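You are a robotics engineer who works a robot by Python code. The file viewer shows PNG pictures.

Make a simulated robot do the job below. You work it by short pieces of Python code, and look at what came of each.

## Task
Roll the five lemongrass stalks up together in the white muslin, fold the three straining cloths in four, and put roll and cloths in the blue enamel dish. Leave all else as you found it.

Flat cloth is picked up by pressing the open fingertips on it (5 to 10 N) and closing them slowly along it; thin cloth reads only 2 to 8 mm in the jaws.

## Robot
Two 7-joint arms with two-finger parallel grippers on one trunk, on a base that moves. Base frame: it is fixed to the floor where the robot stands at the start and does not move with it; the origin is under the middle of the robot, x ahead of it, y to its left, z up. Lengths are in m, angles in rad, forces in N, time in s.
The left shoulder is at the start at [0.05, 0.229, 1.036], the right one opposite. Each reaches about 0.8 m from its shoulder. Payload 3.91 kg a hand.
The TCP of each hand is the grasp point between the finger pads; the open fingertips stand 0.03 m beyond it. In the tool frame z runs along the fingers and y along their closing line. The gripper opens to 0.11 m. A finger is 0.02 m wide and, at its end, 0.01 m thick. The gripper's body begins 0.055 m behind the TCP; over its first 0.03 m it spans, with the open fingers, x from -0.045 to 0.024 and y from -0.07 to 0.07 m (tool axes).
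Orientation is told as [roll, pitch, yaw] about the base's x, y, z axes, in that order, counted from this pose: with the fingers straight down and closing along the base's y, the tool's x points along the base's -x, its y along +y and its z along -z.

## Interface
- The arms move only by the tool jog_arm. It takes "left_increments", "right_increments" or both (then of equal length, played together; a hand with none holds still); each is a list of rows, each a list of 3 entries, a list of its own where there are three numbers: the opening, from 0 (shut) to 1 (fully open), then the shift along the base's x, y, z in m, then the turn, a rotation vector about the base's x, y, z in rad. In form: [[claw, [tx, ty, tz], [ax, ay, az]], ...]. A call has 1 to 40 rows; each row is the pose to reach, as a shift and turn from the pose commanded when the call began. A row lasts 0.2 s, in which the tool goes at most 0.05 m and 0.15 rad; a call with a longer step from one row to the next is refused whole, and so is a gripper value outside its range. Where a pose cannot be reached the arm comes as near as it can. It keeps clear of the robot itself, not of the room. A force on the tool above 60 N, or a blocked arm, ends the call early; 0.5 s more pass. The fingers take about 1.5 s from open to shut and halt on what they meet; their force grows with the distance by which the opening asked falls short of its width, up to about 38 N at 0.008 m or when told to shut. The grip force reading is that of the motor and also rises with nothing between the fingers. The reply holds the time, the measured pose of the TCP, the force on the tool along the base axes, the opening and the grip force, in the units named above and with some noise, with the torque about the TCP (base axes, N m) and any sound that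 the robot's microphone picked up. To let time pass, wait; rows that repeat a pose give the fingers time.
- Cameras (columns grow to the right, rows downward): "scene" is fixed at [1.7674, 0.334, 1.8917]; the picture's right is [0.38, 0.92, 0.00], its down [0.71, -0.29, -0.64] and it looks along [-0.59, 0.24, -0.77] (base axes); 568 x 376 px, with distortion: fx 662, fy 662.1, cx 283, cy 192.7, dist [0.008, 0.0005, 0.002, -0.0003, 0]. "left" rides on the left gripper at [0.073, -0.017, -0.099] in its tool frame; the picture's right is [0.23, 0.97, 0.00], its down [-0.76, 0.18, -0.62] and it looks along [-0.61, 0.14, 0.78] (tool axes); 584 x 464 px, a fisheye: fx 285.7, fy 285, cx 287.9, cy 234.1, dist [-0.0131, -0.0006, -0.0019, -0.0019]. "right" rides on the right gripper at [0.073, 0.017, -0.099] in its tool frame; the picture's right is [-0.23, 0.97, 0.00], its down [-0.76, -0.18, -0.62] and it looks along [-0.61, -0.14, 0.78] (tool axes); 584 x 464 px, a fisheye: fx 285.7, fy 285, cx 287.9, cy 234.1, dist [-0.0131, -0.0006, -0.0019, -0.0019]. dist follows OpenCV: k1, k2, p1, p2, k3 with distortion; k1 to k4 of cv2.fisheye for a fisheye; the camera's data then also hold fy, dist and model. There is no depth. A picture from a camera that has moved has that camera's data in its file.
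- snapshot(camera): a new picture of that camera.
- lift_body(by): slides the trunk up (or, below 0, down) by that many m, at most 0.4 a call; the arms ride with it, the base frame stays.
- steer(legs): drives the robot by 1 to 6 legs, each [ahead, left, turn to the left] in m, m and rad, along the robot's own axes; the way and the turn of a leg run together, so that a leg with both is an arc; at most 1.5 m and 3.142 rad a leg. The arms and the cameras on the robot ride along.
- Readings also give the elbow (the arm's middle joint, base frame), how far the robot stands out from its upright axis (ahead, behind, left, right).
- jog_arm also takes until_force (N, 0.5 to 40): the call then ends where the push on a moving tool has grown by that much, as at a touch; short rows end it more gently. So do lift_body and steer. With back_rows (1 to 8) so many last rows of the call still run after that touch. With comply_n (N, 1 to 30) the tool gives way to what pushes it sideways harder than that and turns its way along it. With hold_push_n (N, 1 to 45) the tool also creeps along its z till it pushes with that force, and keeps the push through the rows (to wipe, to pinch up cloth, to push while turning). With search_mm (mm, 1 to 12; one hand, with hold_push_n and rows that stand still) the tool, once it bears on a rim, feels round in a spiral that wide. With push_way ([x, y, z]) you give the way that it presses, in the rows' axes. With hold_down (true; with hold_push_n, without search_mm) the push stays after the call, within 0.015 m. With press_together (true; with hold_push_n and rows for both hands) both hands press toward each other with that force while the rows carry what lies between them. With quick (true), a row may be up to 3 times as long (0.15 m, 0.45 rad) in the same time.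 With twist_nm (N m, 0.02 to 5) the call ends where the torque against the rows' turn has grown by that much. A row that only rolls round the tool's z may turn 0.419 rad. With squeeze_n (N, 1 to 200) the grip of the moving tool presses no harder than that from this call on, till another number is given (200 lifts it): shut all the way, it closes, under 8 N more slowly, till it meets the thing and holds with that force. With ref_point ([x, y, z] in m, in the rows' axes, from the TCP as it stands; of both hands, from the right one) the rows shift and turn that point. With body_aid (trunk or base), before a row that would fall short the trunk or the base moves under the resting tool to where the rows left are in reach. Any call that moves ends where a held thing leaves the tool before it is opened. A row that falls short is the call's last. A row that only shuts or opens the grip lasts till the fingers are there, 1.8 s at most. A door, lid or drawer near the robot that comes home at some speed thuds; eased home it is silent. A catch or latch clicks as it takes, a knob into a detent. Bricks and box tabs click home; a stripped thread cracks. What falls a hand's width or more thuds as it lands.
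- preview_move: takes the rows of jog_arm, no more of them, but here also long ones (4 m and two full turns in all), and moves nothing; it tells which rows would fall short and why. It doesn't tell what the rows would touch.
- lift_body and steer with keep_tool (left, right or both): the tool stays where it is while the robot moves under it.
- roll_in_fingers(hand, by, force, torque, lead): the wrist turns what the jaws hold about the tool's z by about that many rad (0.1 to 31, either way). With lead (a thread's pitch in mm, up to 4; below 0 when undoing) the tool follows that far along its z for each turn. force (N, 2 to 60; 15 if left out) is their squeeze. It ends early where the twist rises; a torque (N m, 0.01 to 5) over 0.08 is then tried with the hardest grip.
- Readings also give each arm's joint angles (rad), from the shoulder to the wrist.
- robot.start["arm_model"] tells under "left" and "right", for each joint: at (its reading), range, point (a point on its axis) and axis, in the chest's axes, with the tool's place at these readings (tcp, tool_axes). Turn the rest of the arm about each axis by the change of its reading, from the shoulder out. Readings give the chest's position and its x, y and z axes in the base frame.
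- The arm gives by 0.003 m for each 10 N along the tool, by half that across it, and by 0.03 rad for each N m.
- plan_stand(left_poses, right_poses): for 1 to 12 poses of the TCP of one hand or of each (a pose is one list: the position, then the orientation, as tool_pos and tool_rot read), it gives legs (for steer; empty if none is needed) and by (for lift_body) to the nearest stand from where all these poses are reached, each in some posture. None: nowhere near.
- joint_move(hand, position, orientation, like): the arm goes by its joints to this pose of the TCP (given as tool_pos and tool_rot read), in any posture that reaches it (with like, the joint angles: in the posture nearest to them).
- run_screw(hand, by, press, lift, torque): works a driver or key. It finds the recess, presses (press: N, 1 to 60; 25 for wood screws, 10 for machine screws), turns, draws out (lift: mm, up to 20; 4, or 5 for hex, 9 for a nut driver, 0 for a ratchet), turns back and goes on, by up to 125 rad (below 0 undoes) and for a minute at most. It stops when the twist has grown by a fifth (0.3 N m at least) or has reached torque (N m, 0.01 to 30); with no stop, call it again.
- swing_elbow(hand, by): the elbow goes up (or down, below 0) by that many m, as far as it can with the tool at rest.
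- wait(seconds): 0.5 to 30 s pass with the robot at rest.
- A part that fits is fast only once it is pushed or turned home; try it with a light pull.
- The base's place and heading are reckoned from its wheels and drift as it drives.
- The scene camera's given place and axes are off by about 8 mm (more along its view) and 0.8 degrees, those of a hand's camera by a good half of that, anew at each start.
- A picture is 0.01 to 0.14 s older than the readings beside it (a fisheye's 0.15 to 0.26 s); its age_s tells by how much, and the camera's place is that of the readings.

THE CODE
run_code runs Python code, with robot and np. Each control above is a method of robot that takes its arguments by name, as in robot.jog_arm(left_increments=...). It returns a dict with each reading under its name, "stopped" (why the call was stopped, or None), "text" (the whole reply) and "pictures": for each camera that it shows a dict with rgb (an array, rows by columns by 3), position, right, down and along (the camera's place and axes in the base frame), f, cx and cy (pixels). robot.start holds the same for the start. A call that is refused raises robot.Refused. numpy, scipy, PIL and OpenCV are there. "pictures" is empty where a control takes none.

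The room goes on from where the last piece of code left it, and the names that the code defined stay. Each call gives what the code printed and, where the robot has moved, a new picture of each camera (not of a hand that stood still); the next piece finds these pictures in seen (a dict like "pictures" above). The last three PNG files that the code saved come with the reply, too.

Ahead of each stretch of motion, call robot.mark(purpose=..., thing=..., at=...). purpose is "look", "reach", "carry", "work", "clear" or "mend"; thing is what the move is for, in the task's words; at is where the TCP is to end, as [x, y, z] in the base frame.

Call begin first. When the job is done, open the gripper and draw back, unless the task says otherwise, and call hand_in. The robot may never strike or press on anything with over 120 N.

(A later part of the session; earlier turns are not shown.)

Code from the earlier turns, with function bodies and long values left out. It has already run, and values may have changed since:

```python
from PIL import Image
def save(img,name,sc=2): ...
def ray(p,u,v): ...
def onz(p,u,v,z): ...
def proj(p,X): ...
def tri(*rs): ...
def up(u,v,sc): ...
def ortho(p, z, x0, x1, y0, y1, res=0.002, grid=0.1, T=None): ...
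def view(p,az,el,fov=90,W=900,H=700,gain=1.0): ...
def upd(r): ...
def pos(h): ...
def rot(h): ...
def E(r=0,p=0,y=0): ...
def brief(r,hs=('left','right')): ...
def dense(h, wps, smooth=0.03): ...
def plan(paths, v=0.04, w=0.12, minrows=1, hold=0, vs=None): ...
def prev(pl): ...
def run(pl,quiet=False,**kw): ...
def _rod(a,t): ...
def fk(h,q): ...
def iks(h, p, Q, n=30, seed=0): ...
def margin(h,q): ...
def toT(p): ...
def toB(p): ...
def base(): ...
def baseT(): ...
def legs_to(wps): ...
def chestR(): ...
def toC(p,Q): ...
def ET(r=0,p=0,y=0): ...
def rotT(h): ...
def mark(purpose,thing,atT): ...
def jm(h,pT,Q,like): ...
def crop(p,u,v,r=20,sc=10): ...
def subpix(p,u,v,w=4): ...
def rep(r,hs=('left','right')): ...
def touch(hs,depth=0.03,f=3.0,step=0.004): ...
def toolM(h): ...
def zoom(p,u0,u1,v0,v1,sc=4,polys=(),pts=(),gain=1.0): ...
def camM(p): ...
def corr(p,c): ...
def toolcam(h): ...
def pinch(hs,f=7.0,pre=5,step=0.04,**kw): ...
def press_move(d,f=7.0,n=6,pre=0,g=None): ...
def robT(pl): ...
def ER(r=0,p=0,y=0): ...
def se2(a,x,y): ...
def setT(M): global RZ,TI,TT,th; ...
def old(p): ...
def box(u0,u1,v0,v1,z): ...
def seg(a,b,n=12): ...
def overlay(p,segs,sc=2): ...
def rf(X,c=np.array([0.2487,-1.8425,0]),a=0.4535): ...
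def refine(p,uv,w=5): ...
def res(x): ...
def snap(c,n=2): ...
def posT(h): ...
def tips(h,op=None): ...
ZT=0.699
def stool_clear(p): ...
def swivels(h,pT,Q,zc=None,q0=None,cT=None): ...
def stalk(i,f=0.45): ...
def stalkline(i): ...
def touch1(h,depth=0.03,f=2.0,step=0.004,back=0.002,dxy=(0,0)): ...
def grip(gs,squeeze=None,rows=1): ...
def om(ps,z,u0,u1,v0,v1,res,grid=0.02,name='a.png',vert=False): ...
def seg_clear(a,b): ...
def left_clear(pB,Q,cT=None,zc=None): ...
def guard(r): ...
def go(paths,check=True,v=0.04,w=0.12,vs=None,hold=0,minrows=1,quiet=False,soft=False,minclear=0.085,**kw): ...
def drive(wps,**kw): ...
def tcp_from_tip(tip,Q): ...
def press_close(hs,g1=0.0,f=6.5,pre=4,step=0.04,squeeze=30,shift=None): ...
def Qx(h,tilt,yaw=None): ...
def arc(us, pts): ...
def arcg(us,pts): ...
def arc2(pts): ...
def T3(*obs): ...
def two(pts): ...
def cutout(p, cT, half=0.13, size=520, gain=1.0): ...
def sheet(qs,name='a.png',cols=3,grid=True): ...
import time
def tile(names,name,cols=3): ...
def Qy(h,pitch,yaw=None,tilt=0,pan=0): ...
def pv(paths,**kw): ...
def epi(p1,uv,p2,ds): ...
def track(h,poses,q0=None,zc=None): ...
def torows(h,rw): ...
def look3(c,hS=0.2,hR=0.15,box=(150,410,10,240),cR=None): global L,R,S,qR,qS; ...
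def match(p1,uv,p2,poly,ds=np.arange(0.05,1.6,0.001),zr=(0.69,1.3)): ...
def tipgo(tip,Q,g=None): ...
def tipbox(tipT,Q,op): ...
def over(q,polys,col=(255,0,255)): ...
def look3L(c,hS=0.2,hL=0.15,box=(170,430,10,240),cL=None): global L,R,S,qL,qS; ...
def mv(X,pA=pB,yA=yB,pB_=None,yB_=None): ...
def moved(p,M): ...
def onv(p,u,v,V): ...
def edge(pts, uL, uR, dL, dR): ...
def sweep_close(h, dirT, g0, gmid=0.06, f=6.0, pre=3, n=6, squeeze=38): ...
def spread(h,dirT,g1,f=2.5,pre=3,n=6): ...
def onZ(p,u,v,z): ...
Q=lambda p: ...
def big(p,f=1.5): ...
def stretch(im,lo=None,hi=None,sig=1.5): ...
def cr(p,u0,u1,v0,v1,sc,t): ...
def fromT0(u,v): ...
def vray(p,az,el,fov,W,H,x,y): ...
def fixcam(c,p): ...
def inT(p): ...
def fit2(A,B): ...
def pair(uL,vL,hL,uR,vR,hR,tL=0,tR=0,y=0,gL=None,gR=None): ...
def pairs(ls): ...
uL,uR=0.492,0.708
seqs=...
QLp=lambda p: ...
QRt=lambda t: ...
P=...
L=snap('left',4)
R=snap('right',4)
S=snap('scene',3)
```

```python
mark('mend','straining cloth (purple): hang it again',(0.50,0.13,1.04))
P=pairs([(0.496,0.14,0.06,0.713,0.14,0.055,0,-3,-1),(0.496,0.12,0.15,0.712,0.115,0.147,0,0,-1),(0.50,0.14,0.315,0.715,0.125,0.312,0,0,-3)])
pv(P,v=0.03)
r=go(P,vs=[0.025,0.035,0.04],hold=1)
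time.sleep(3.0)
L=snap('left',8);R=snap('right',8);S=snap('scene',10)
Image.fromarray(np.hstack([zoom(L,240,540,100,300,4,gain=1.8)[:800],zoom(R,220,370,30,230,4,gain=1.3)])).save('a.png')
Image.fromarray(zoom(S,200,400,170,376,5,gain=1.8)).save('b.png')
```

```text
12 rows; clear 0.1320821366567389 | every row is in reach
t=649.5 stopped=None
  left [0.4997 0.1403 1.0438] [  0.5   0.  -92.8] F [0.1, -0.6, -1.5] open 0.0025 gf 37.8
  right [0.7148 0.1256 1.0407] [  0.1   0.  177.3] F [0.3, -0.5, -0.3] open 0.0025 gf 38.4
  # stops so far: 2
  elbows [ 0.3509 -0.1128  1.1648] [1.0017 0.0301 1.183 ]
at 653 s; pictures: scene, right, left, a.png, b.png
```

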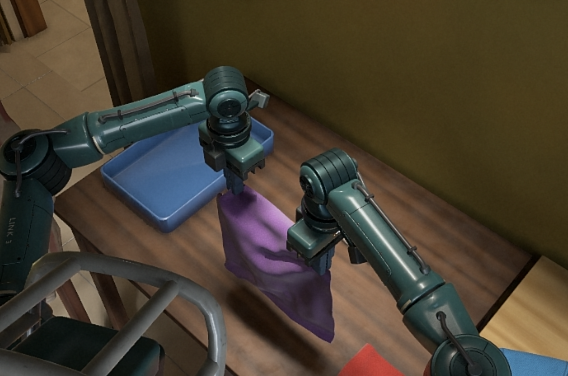

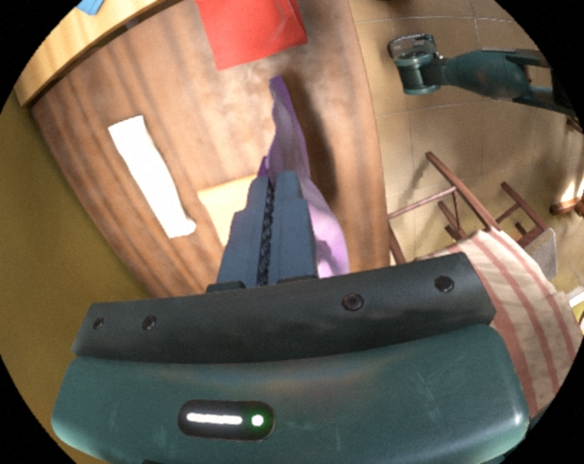

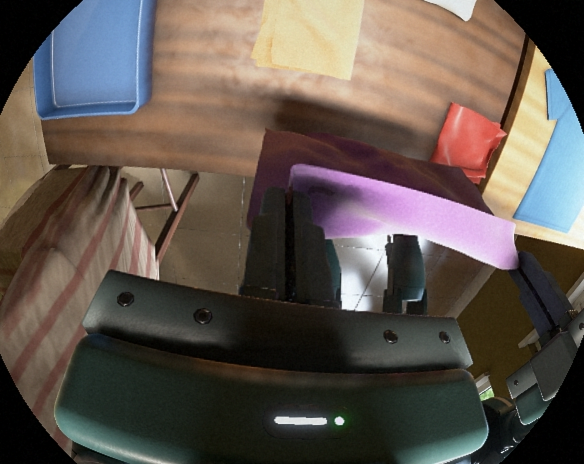

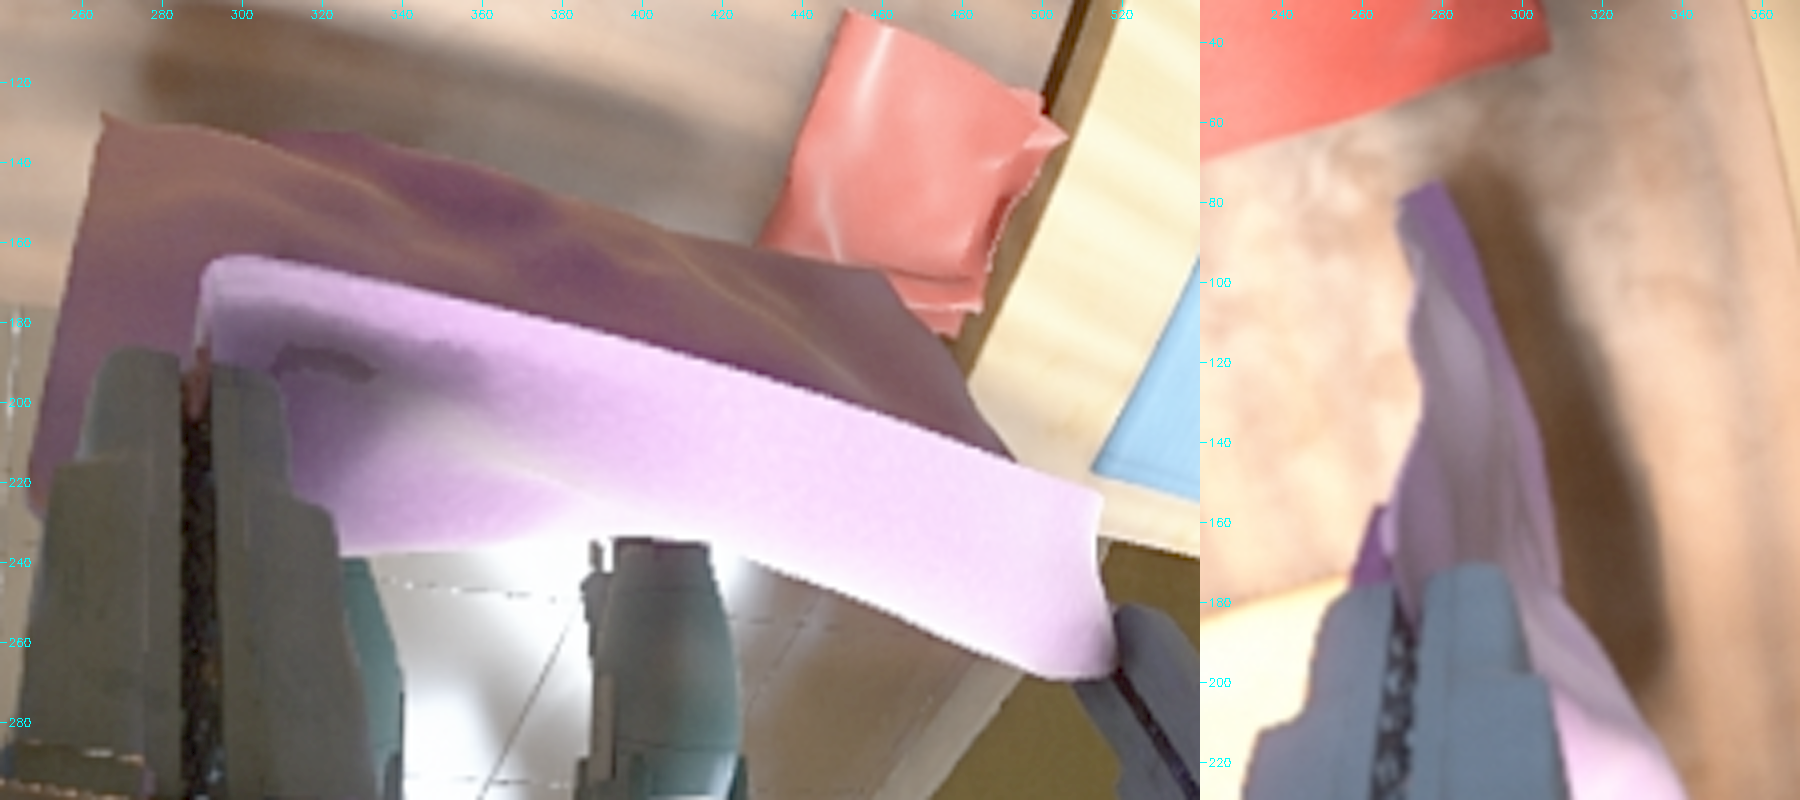

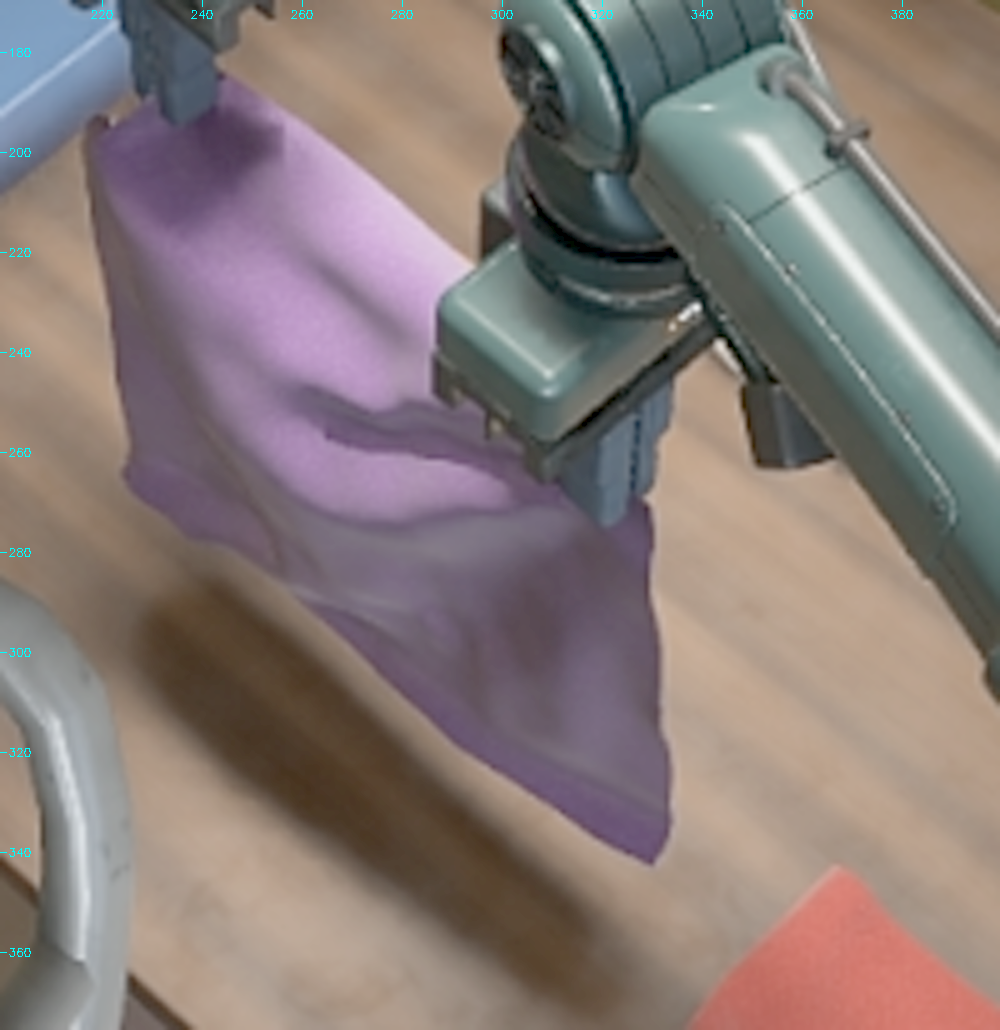

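```python
print('kink',T3((L,515,224),(R,264.5,156)))
print('br',T3((L,459,167),(R,279.5,75),(S,330,342)))
print('bl',T3((L,265.5,128),(S,224.5,265)))
print('right tip',posT('right')-[0,0,0.03],'left tip',posT('left')-[0,0,0.03])
print('tl',T3((L,293,166),(S,244,184)), 'left hem top',T3((L,247,222),(S,219,193)))
Image.fromarray(np.hstack([zoom(L,480,570,200,300,10,gain=0.8),zoom(R,235,325,130,230,10,gain=1.4)])).save('a.png')
```

```text
kink (array([0.723 , 0.136 , 0.9746]), array([0.0046, 0.0046]))
br (array([0.7529, 0.1224, 0.8125]), array([0.0072, 0.0053, 0.0025]))
bl (array([0.4818, 0.1136, 0.7834]), array([0.0009, 0.0009]))
right tip [0.7148 0.1256 1.0107] left tip [0.4997 0.1403 1.0138]
tl (array([0.5022, 0.1629, 1.0052]), array([0.001, 0.001])) left hem top (array([0.4822, 0.1206, 1.0018]), array([0.0018, 0.0018]))
at 653 s; pictures: a.png
```

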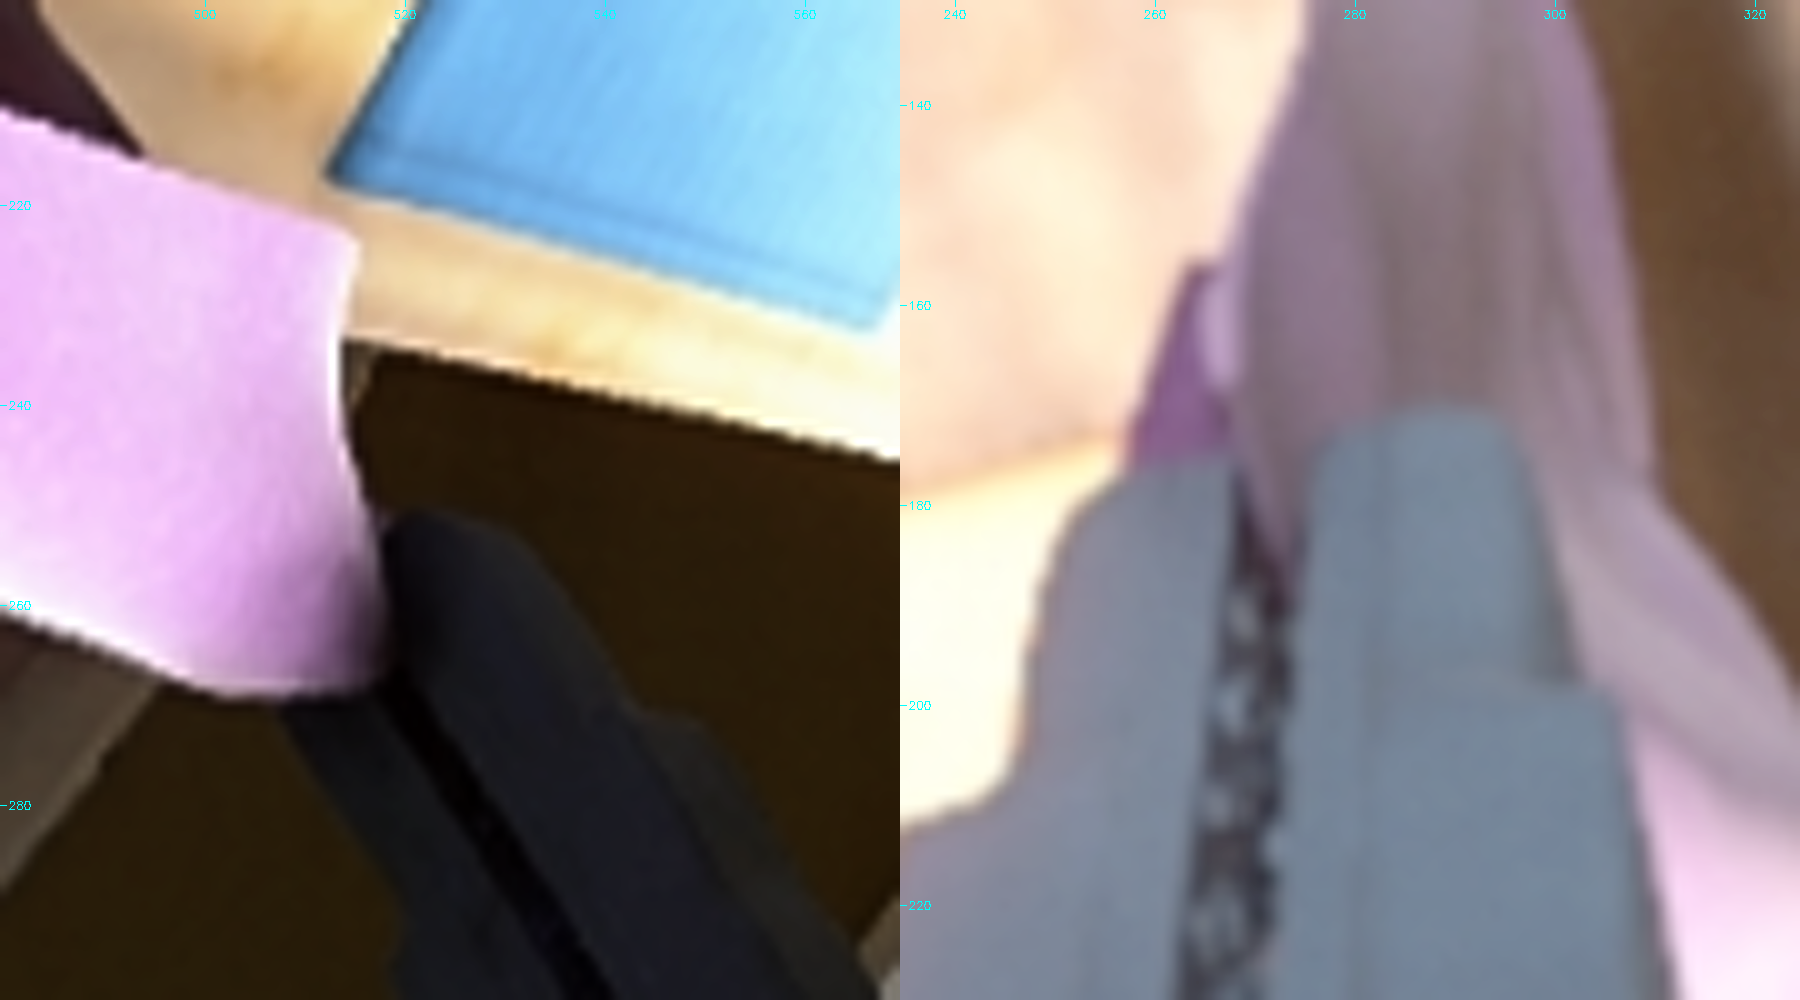

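```python
for uv in [(253,285),(290,317),(312,332)]: print(uv,toT(onv(S,*uv,0.115)).round(3))
uL,uR=0.494,0.709
mark('mend','straining cloth (purple): lay it down for the first fold',(uL,0.125,0.91))
P=pairs([(uL,0.235,0.268,uR,0.21,0.258,0,0,-6)])
r=go(P,v=0.022,hold=1)
time.sleep(1.5)
seqs=[(0.205,0.239,0.18,0.226,-6),(0.165,0.217,0.14,0.195,-6),(0.125,0.180,0.10,0.155,-6)]
P=pairs([(uL,a,b,uR,c,d,0,0,y) for i,(a,b,c,d,y) in enumerate(seqs)])
r=go(P,v=0.02,hold=1)
time.sleep(1.0)
L=snap('left',6);R=snap('right',6);S=snap('scene',4)
om([S,L,R],ZT+0.002,0.43,0.81,-0.02,0.26,0.00062,0.02,'a.png')
Image.fromarray(np.hstack([zoom(L,240,540,60,260,4,gain=1.3),zoom(R,170,340,60,260,4,gain=0.9)])).save('b.png')
```

```text
(253, 285) [ 0.222 -0.028  0.797]
(290, 317) [ 0.301 -0.085  0.793]
(312, 332) [ 0.345 -0.117  0.806]
t=654.4 stopped=None
  left [0.4942 0.2347 0.9972] [ -0.3  -0.2 -95.8] F [-0.1, -0.5, -1.3] open 0.0025 gf 38.2
  right [0.7097 0.2102 0.9863] [  0.    0.3 173.6] F [0.7, -0.6, 0.1] open 0.0025 gf 37.9
  # stops so far: 2
  elbows [ 0.4179 -0.0527  1.149 ] [0.9504 0.024  1.1511]
t=657.7 stopped=None
  left [0.4935 0.1246 0.9083] [ -0.1   0.2 -96.3] F [-0.2, -0.4, -1.5] open 0.0025 gf 38.2
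  right [0.7083 0.0997 0.8839] [  0.    0.2 174.3] F [-0.1, -0.5, 0.0] open 0.0025 gf 38.1
  # stops so far: 2
  elbows [ 0.3333 -0.1299  1.1079] [1.0045 0.0357 1.104 ]
at 658 s; pictures: scene, right, left, a.png, b.png
```

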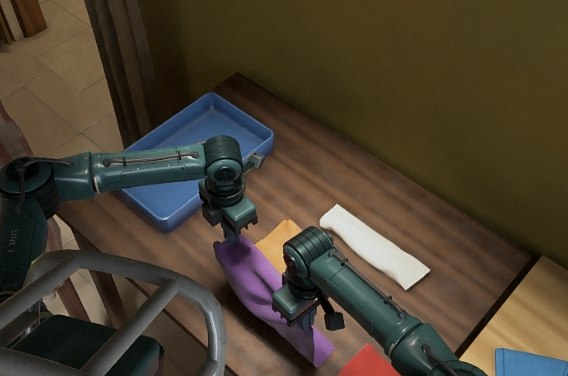

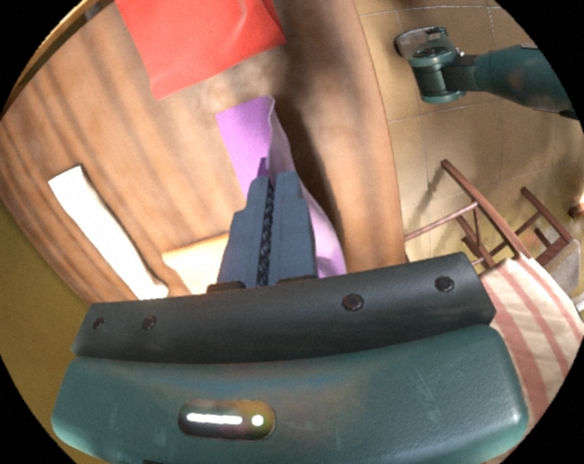

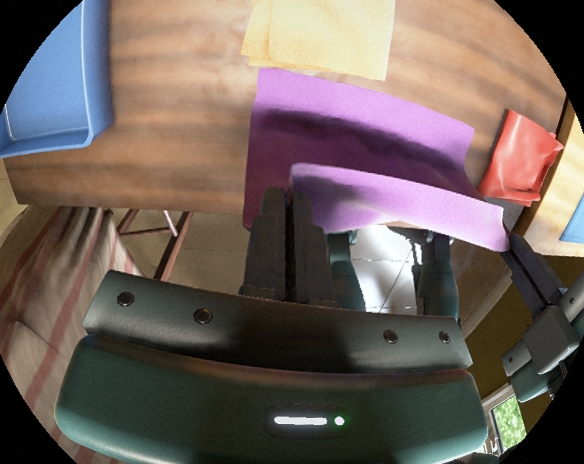

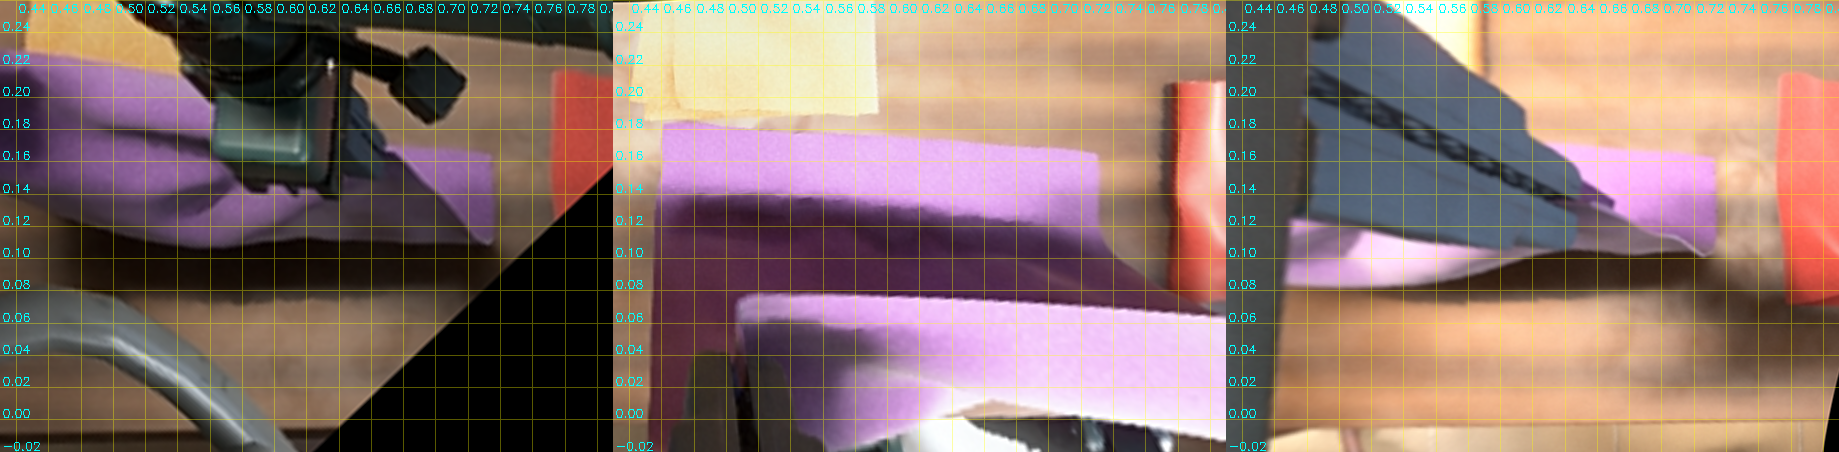

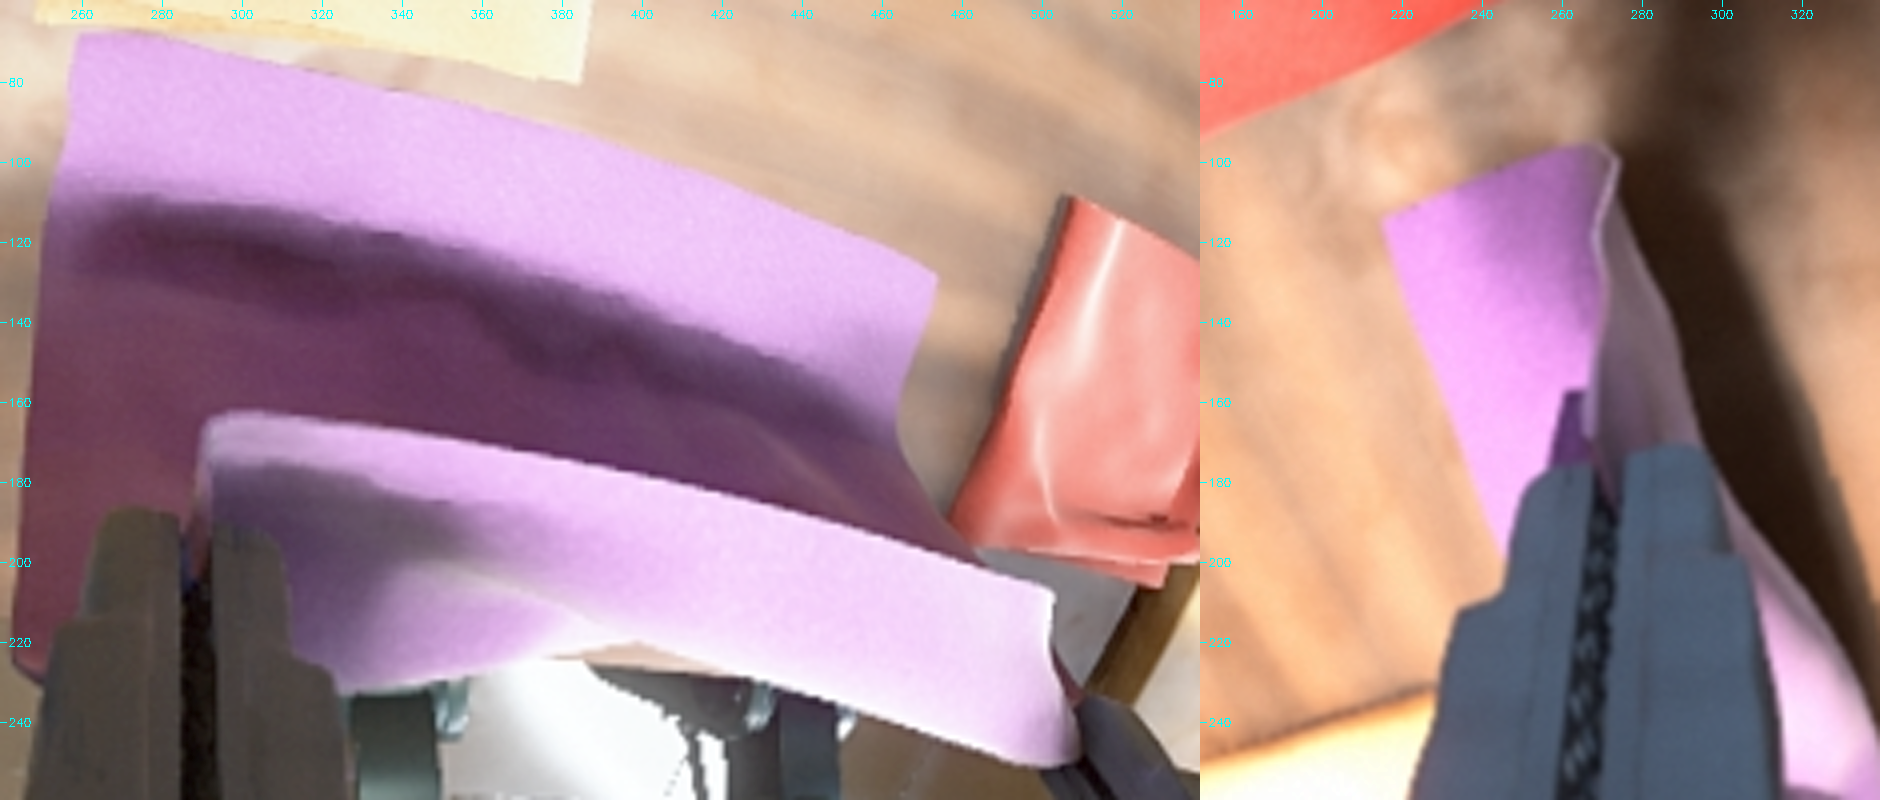

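```python
mark('work','straining cloth (purple): first fold',(0.488,0.16,0.742))
QLp=lambda p:Qy('left',p,-95)
QRt=lambda t:ET(y=-4)*Qx('right',t,180)*ET().inv()*ET() if False else Qy('right',0,180,tilt=t,pan=-4)
P={'left':[tipgo([u,v,ZT+z],QLp(p)) for u,v,z,p in((0.491,0.095,0.14,0),(0.488,0.068,0.101,0),(0.489,0.10,0.094,0),(0.490,0.135,0.066,-3),(0.491,0.155,0.040,-7),(0.491,0.160,0.028,-9))],
   'right':[tipgo([u,v,ZT+z],QRt(t)) for u,v,z,t in((0.705,0.065,0.113,0),(0.702,0.036,0.077,4),(0.703,0.068,0.071,20),(0.704,0.098,0.052,38),(0.705,0.114,0.038,48),(0.705,0.115,0.031,48))]}
pv(P,v=0.02,w=0.1)
r=go(P,v=0.02,w=0.1,hold=1)
L=snap('left',4);R=snap('right',4);S=snap('scene',3)
Image.fromarray(np.hstack([zoom(L,220,560,100,330,3,gain=1.1),zoom(R,130,430,70,300,3,gain=1.0)])).save('a.png')
om([L,R],ZT+0.003,0.43,0.79,0.0,0.24,0.0004,0.02,'b.png')
```

```text
15 rows; clear 0.10327594385408773 | every row is in reach
t=661.6 stopped=None
  left [0.4869 0.1604 0.7572] [  9.1   1.1 -94.9] F [0.5, -0.7, -1.4] open 0.0025 gf 38.6
  right [0.7033 0.0928 0.7508] [-48.   -0.6 176.1] F [0.0, -0.6, 0.4] open 0.0025 gf 38.2
  # stops so far: 2
  elbows [ 0.3646 -0.1106  1.041 ] [0.9468 0.0106 1.0369]
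at 662 s; pictures: scene, right, left, a.png, b.png
```

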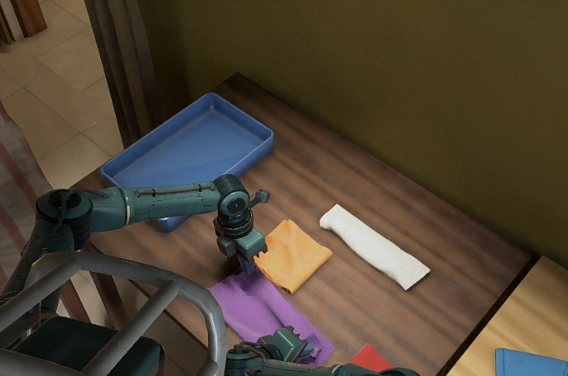

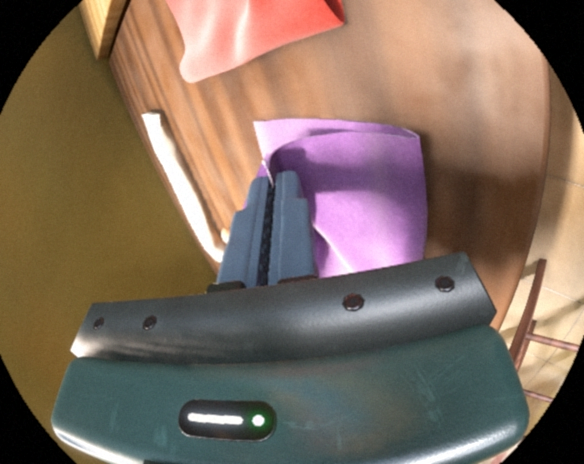

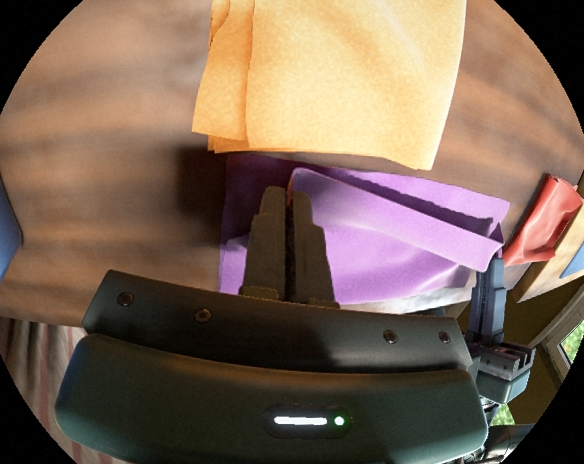

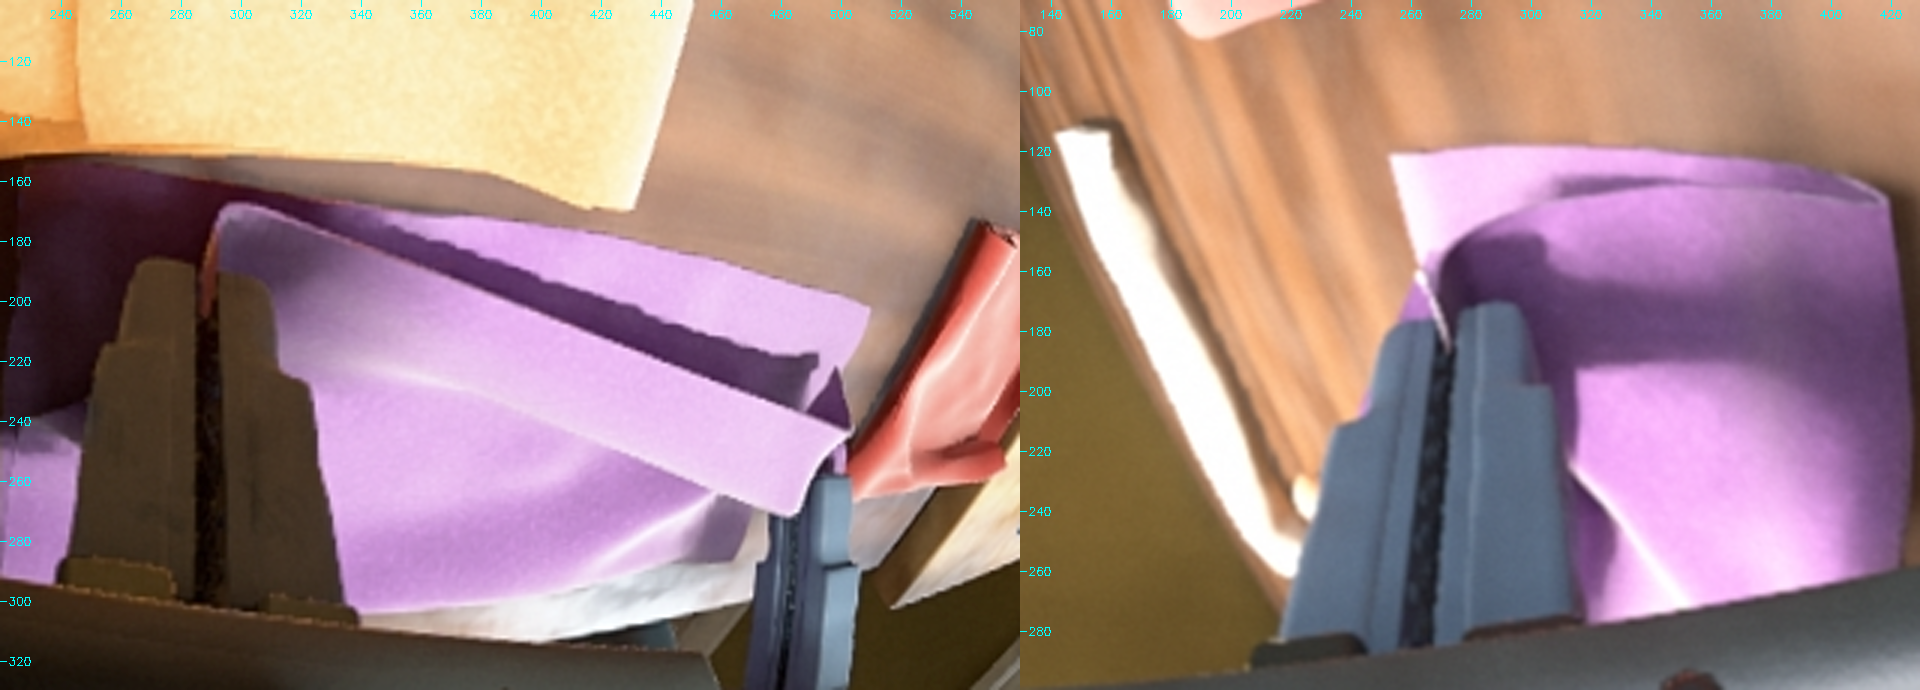

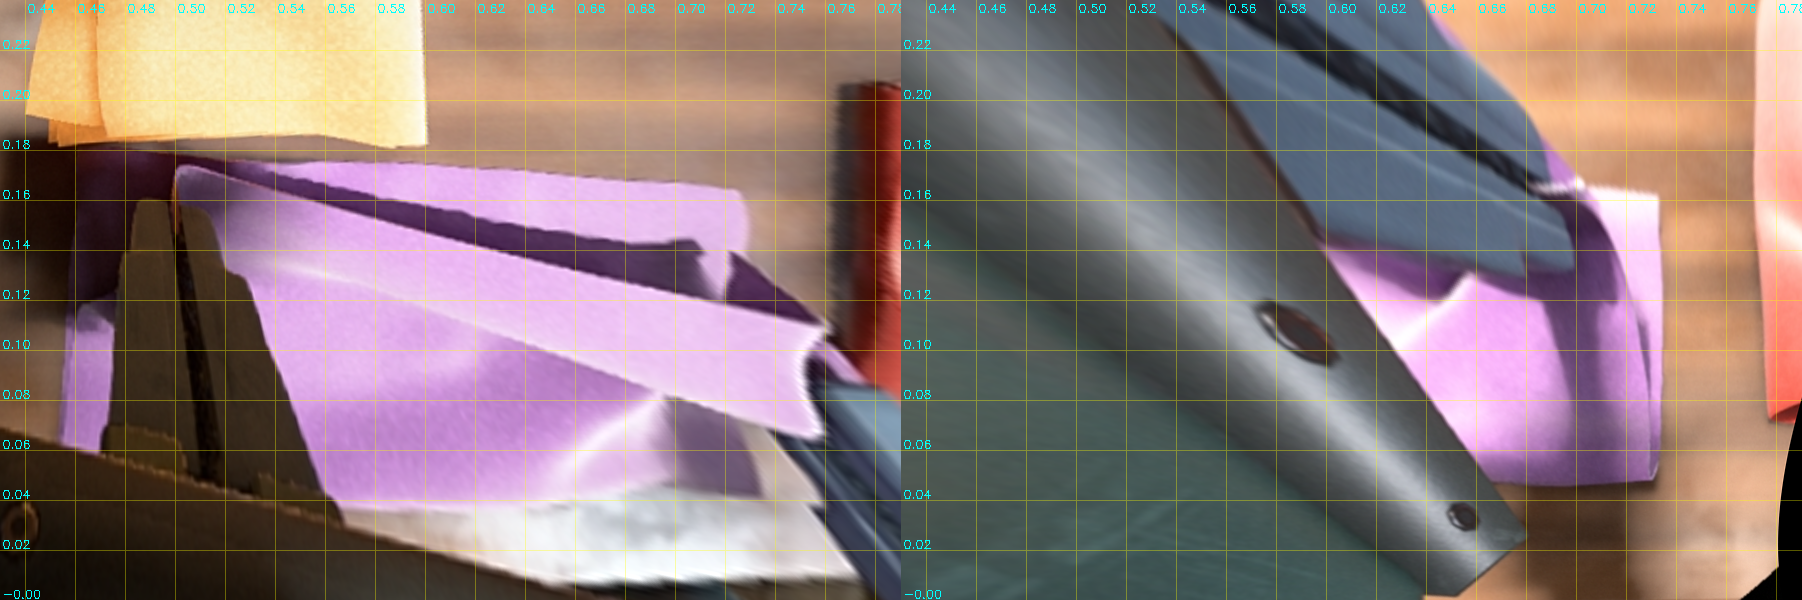

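```python
print('E',T3((L,503,243),(R,263,159)))
P={'left':[tipgo([0.490,0.162,ZT+0.0135],QLp(-10))],'right':[tipgo([0.707,0.126,ZT+0.02],QRt(46))]}
r=go(P,v=0.01,hold=0,quiet=True)
mark('clear','straining cloth (purple)',(0.47,0.16,0.81))
P={'left':[tipgo([u,v,ZT+z],QLp(p),0.2) for u,v,z,p in((0.487,0.162,0.0135,-10),(0.475,0.163,0.0135,-9),(0.460,0.164,0.014,-8),(0.446,0.164,0.018,-5),(0.446,0.16,0.04,-2),(0.47,0.13,0.10,0))],
   'right':[tipgo([u,v,ZT+z],QRt(t),0.18) for u,v,z,t in((0.707,0.129,0.02,43),(0.708,0.143,0.016,29),(0.709,0.166,0.013,13),(0.710,0.194,0.014,2),(0.712,0.20,0.04,0),(0.71,0.14,0.10,0))]}
pv(P,vs=[0.002,0.008,0.012,0.012,0.018,0.03],w=0.1)
r=go(P,vs=[0.002,0.008,0.012,0.012,0.018,0.03],w=0.1,hold=1)
L=snap('left',4);R=snap('right',4);S=snap('scene',3)
om([L,R],ZT+0.004,0.43,0.79,0.0,0.24,0.0004,0.02,'b.png')
```

```text
E (array([0.7183, 0.1286, 0.7231]), array([0.0003, 0.0003]))
16 rows; clear 0.13336336662829612 | every row is in reach
t=665.9 stopped=None
  left [0.4699 0.1297 0.8294] [ -0.1  -0.3 -94.9] F [-0.1, -0.3, -1.4] open 0.0216 gf 0.1
  right [0.7105 0.1403 0.8294] [ -0.1  -0.2 175.9] F [0.3, -0.5, -0.1] open 0.0196 gf 0.0
  # stops so far: 2
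  elbows [ 0.336  -0.1315  1.082 ] [0.9909 0.0304 1.0759]
at 666 s; pictures: scene, right, left, b.png
```

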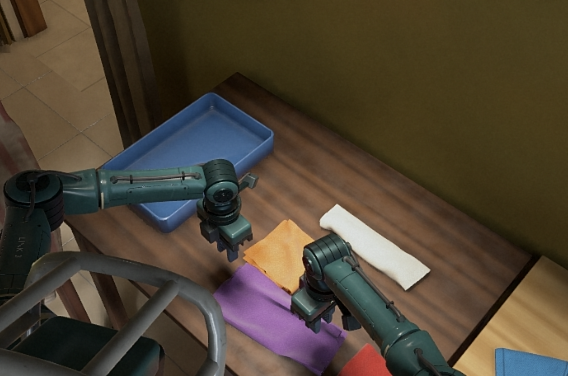

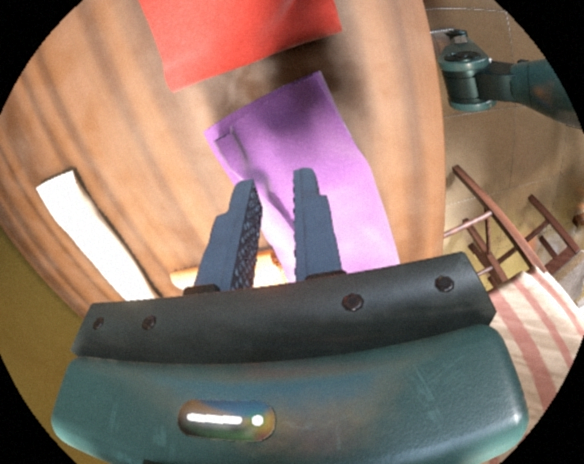

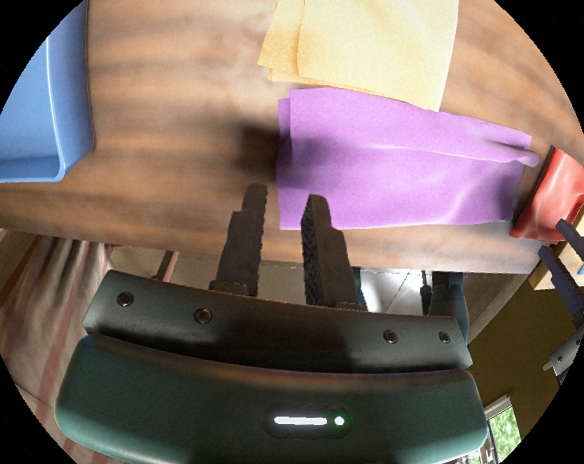

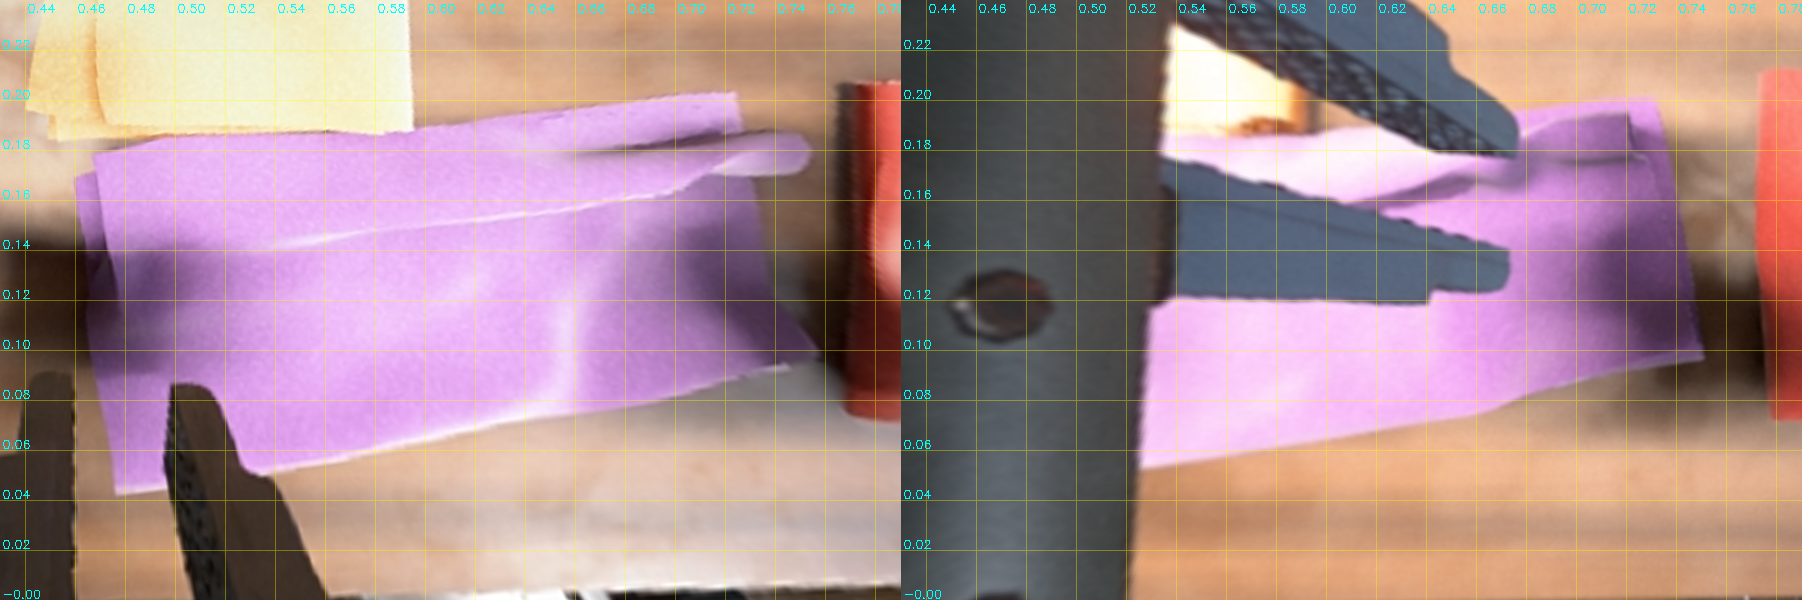

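```python
L=snap('left',8);R=snap('right',8);S=snap('scene',8)
Image.fromarray(np.hstack([zoom(L,420,560,110,240,7,gain=1.0),zoom(R,190,340,60,190,7,gain=1.0)])).save('a.png')
Image.fromarray(zoom(S,205,365,250,376,8,gain=1.6)).save('b.png')
```

```text
at 666 s; pictures: b.png
```

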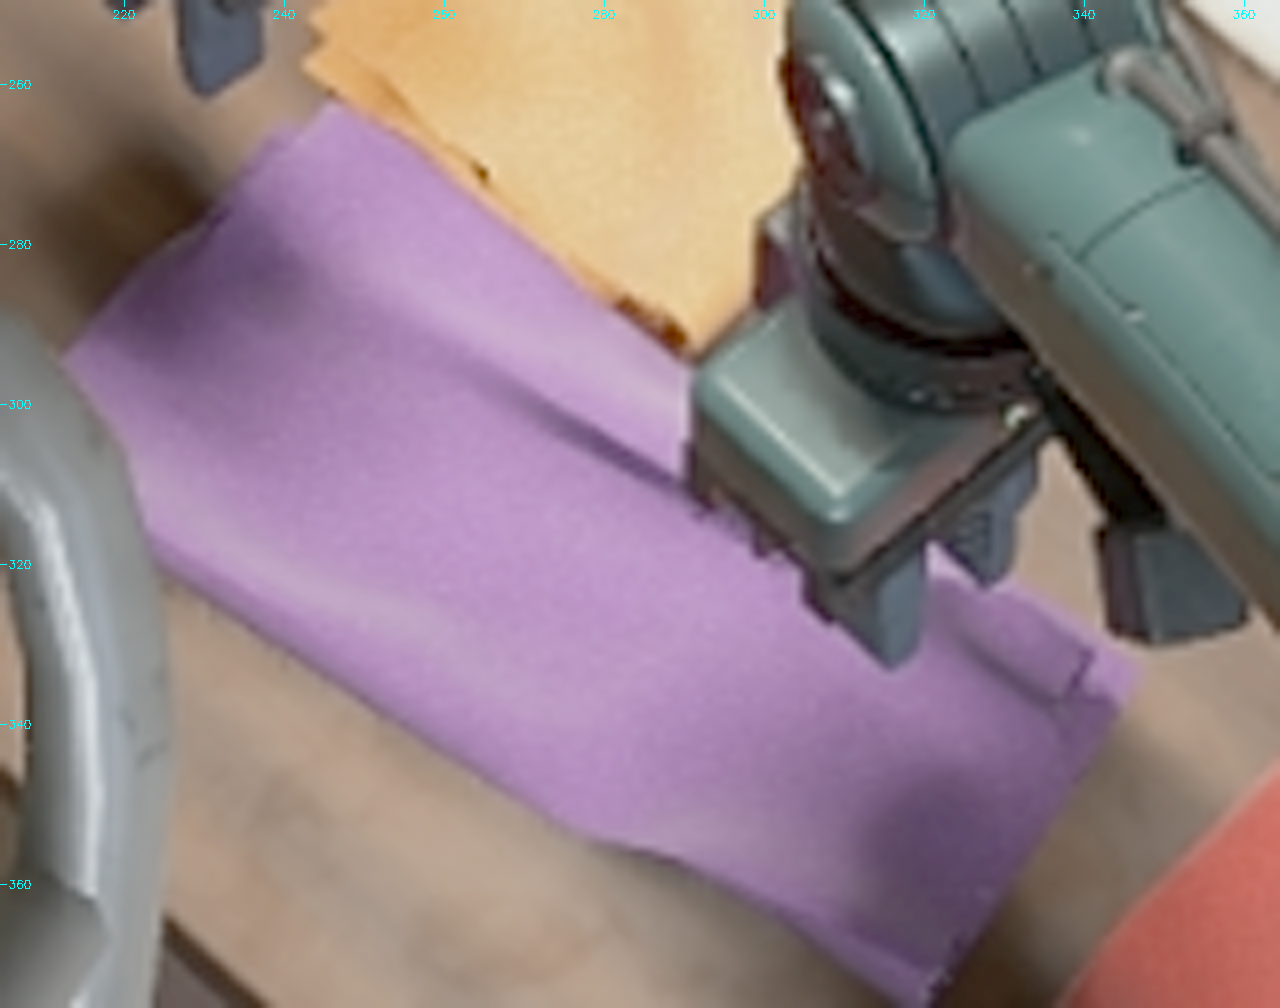

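```python
Image.fromarray(np.hstack([zoom(L,420,560,110,240,7,gain=1.0),zoom(R,190,330,60,190,7,gain=1.0)])).save('d.png')
```

```text
at 666 s; pictures: d.png
```

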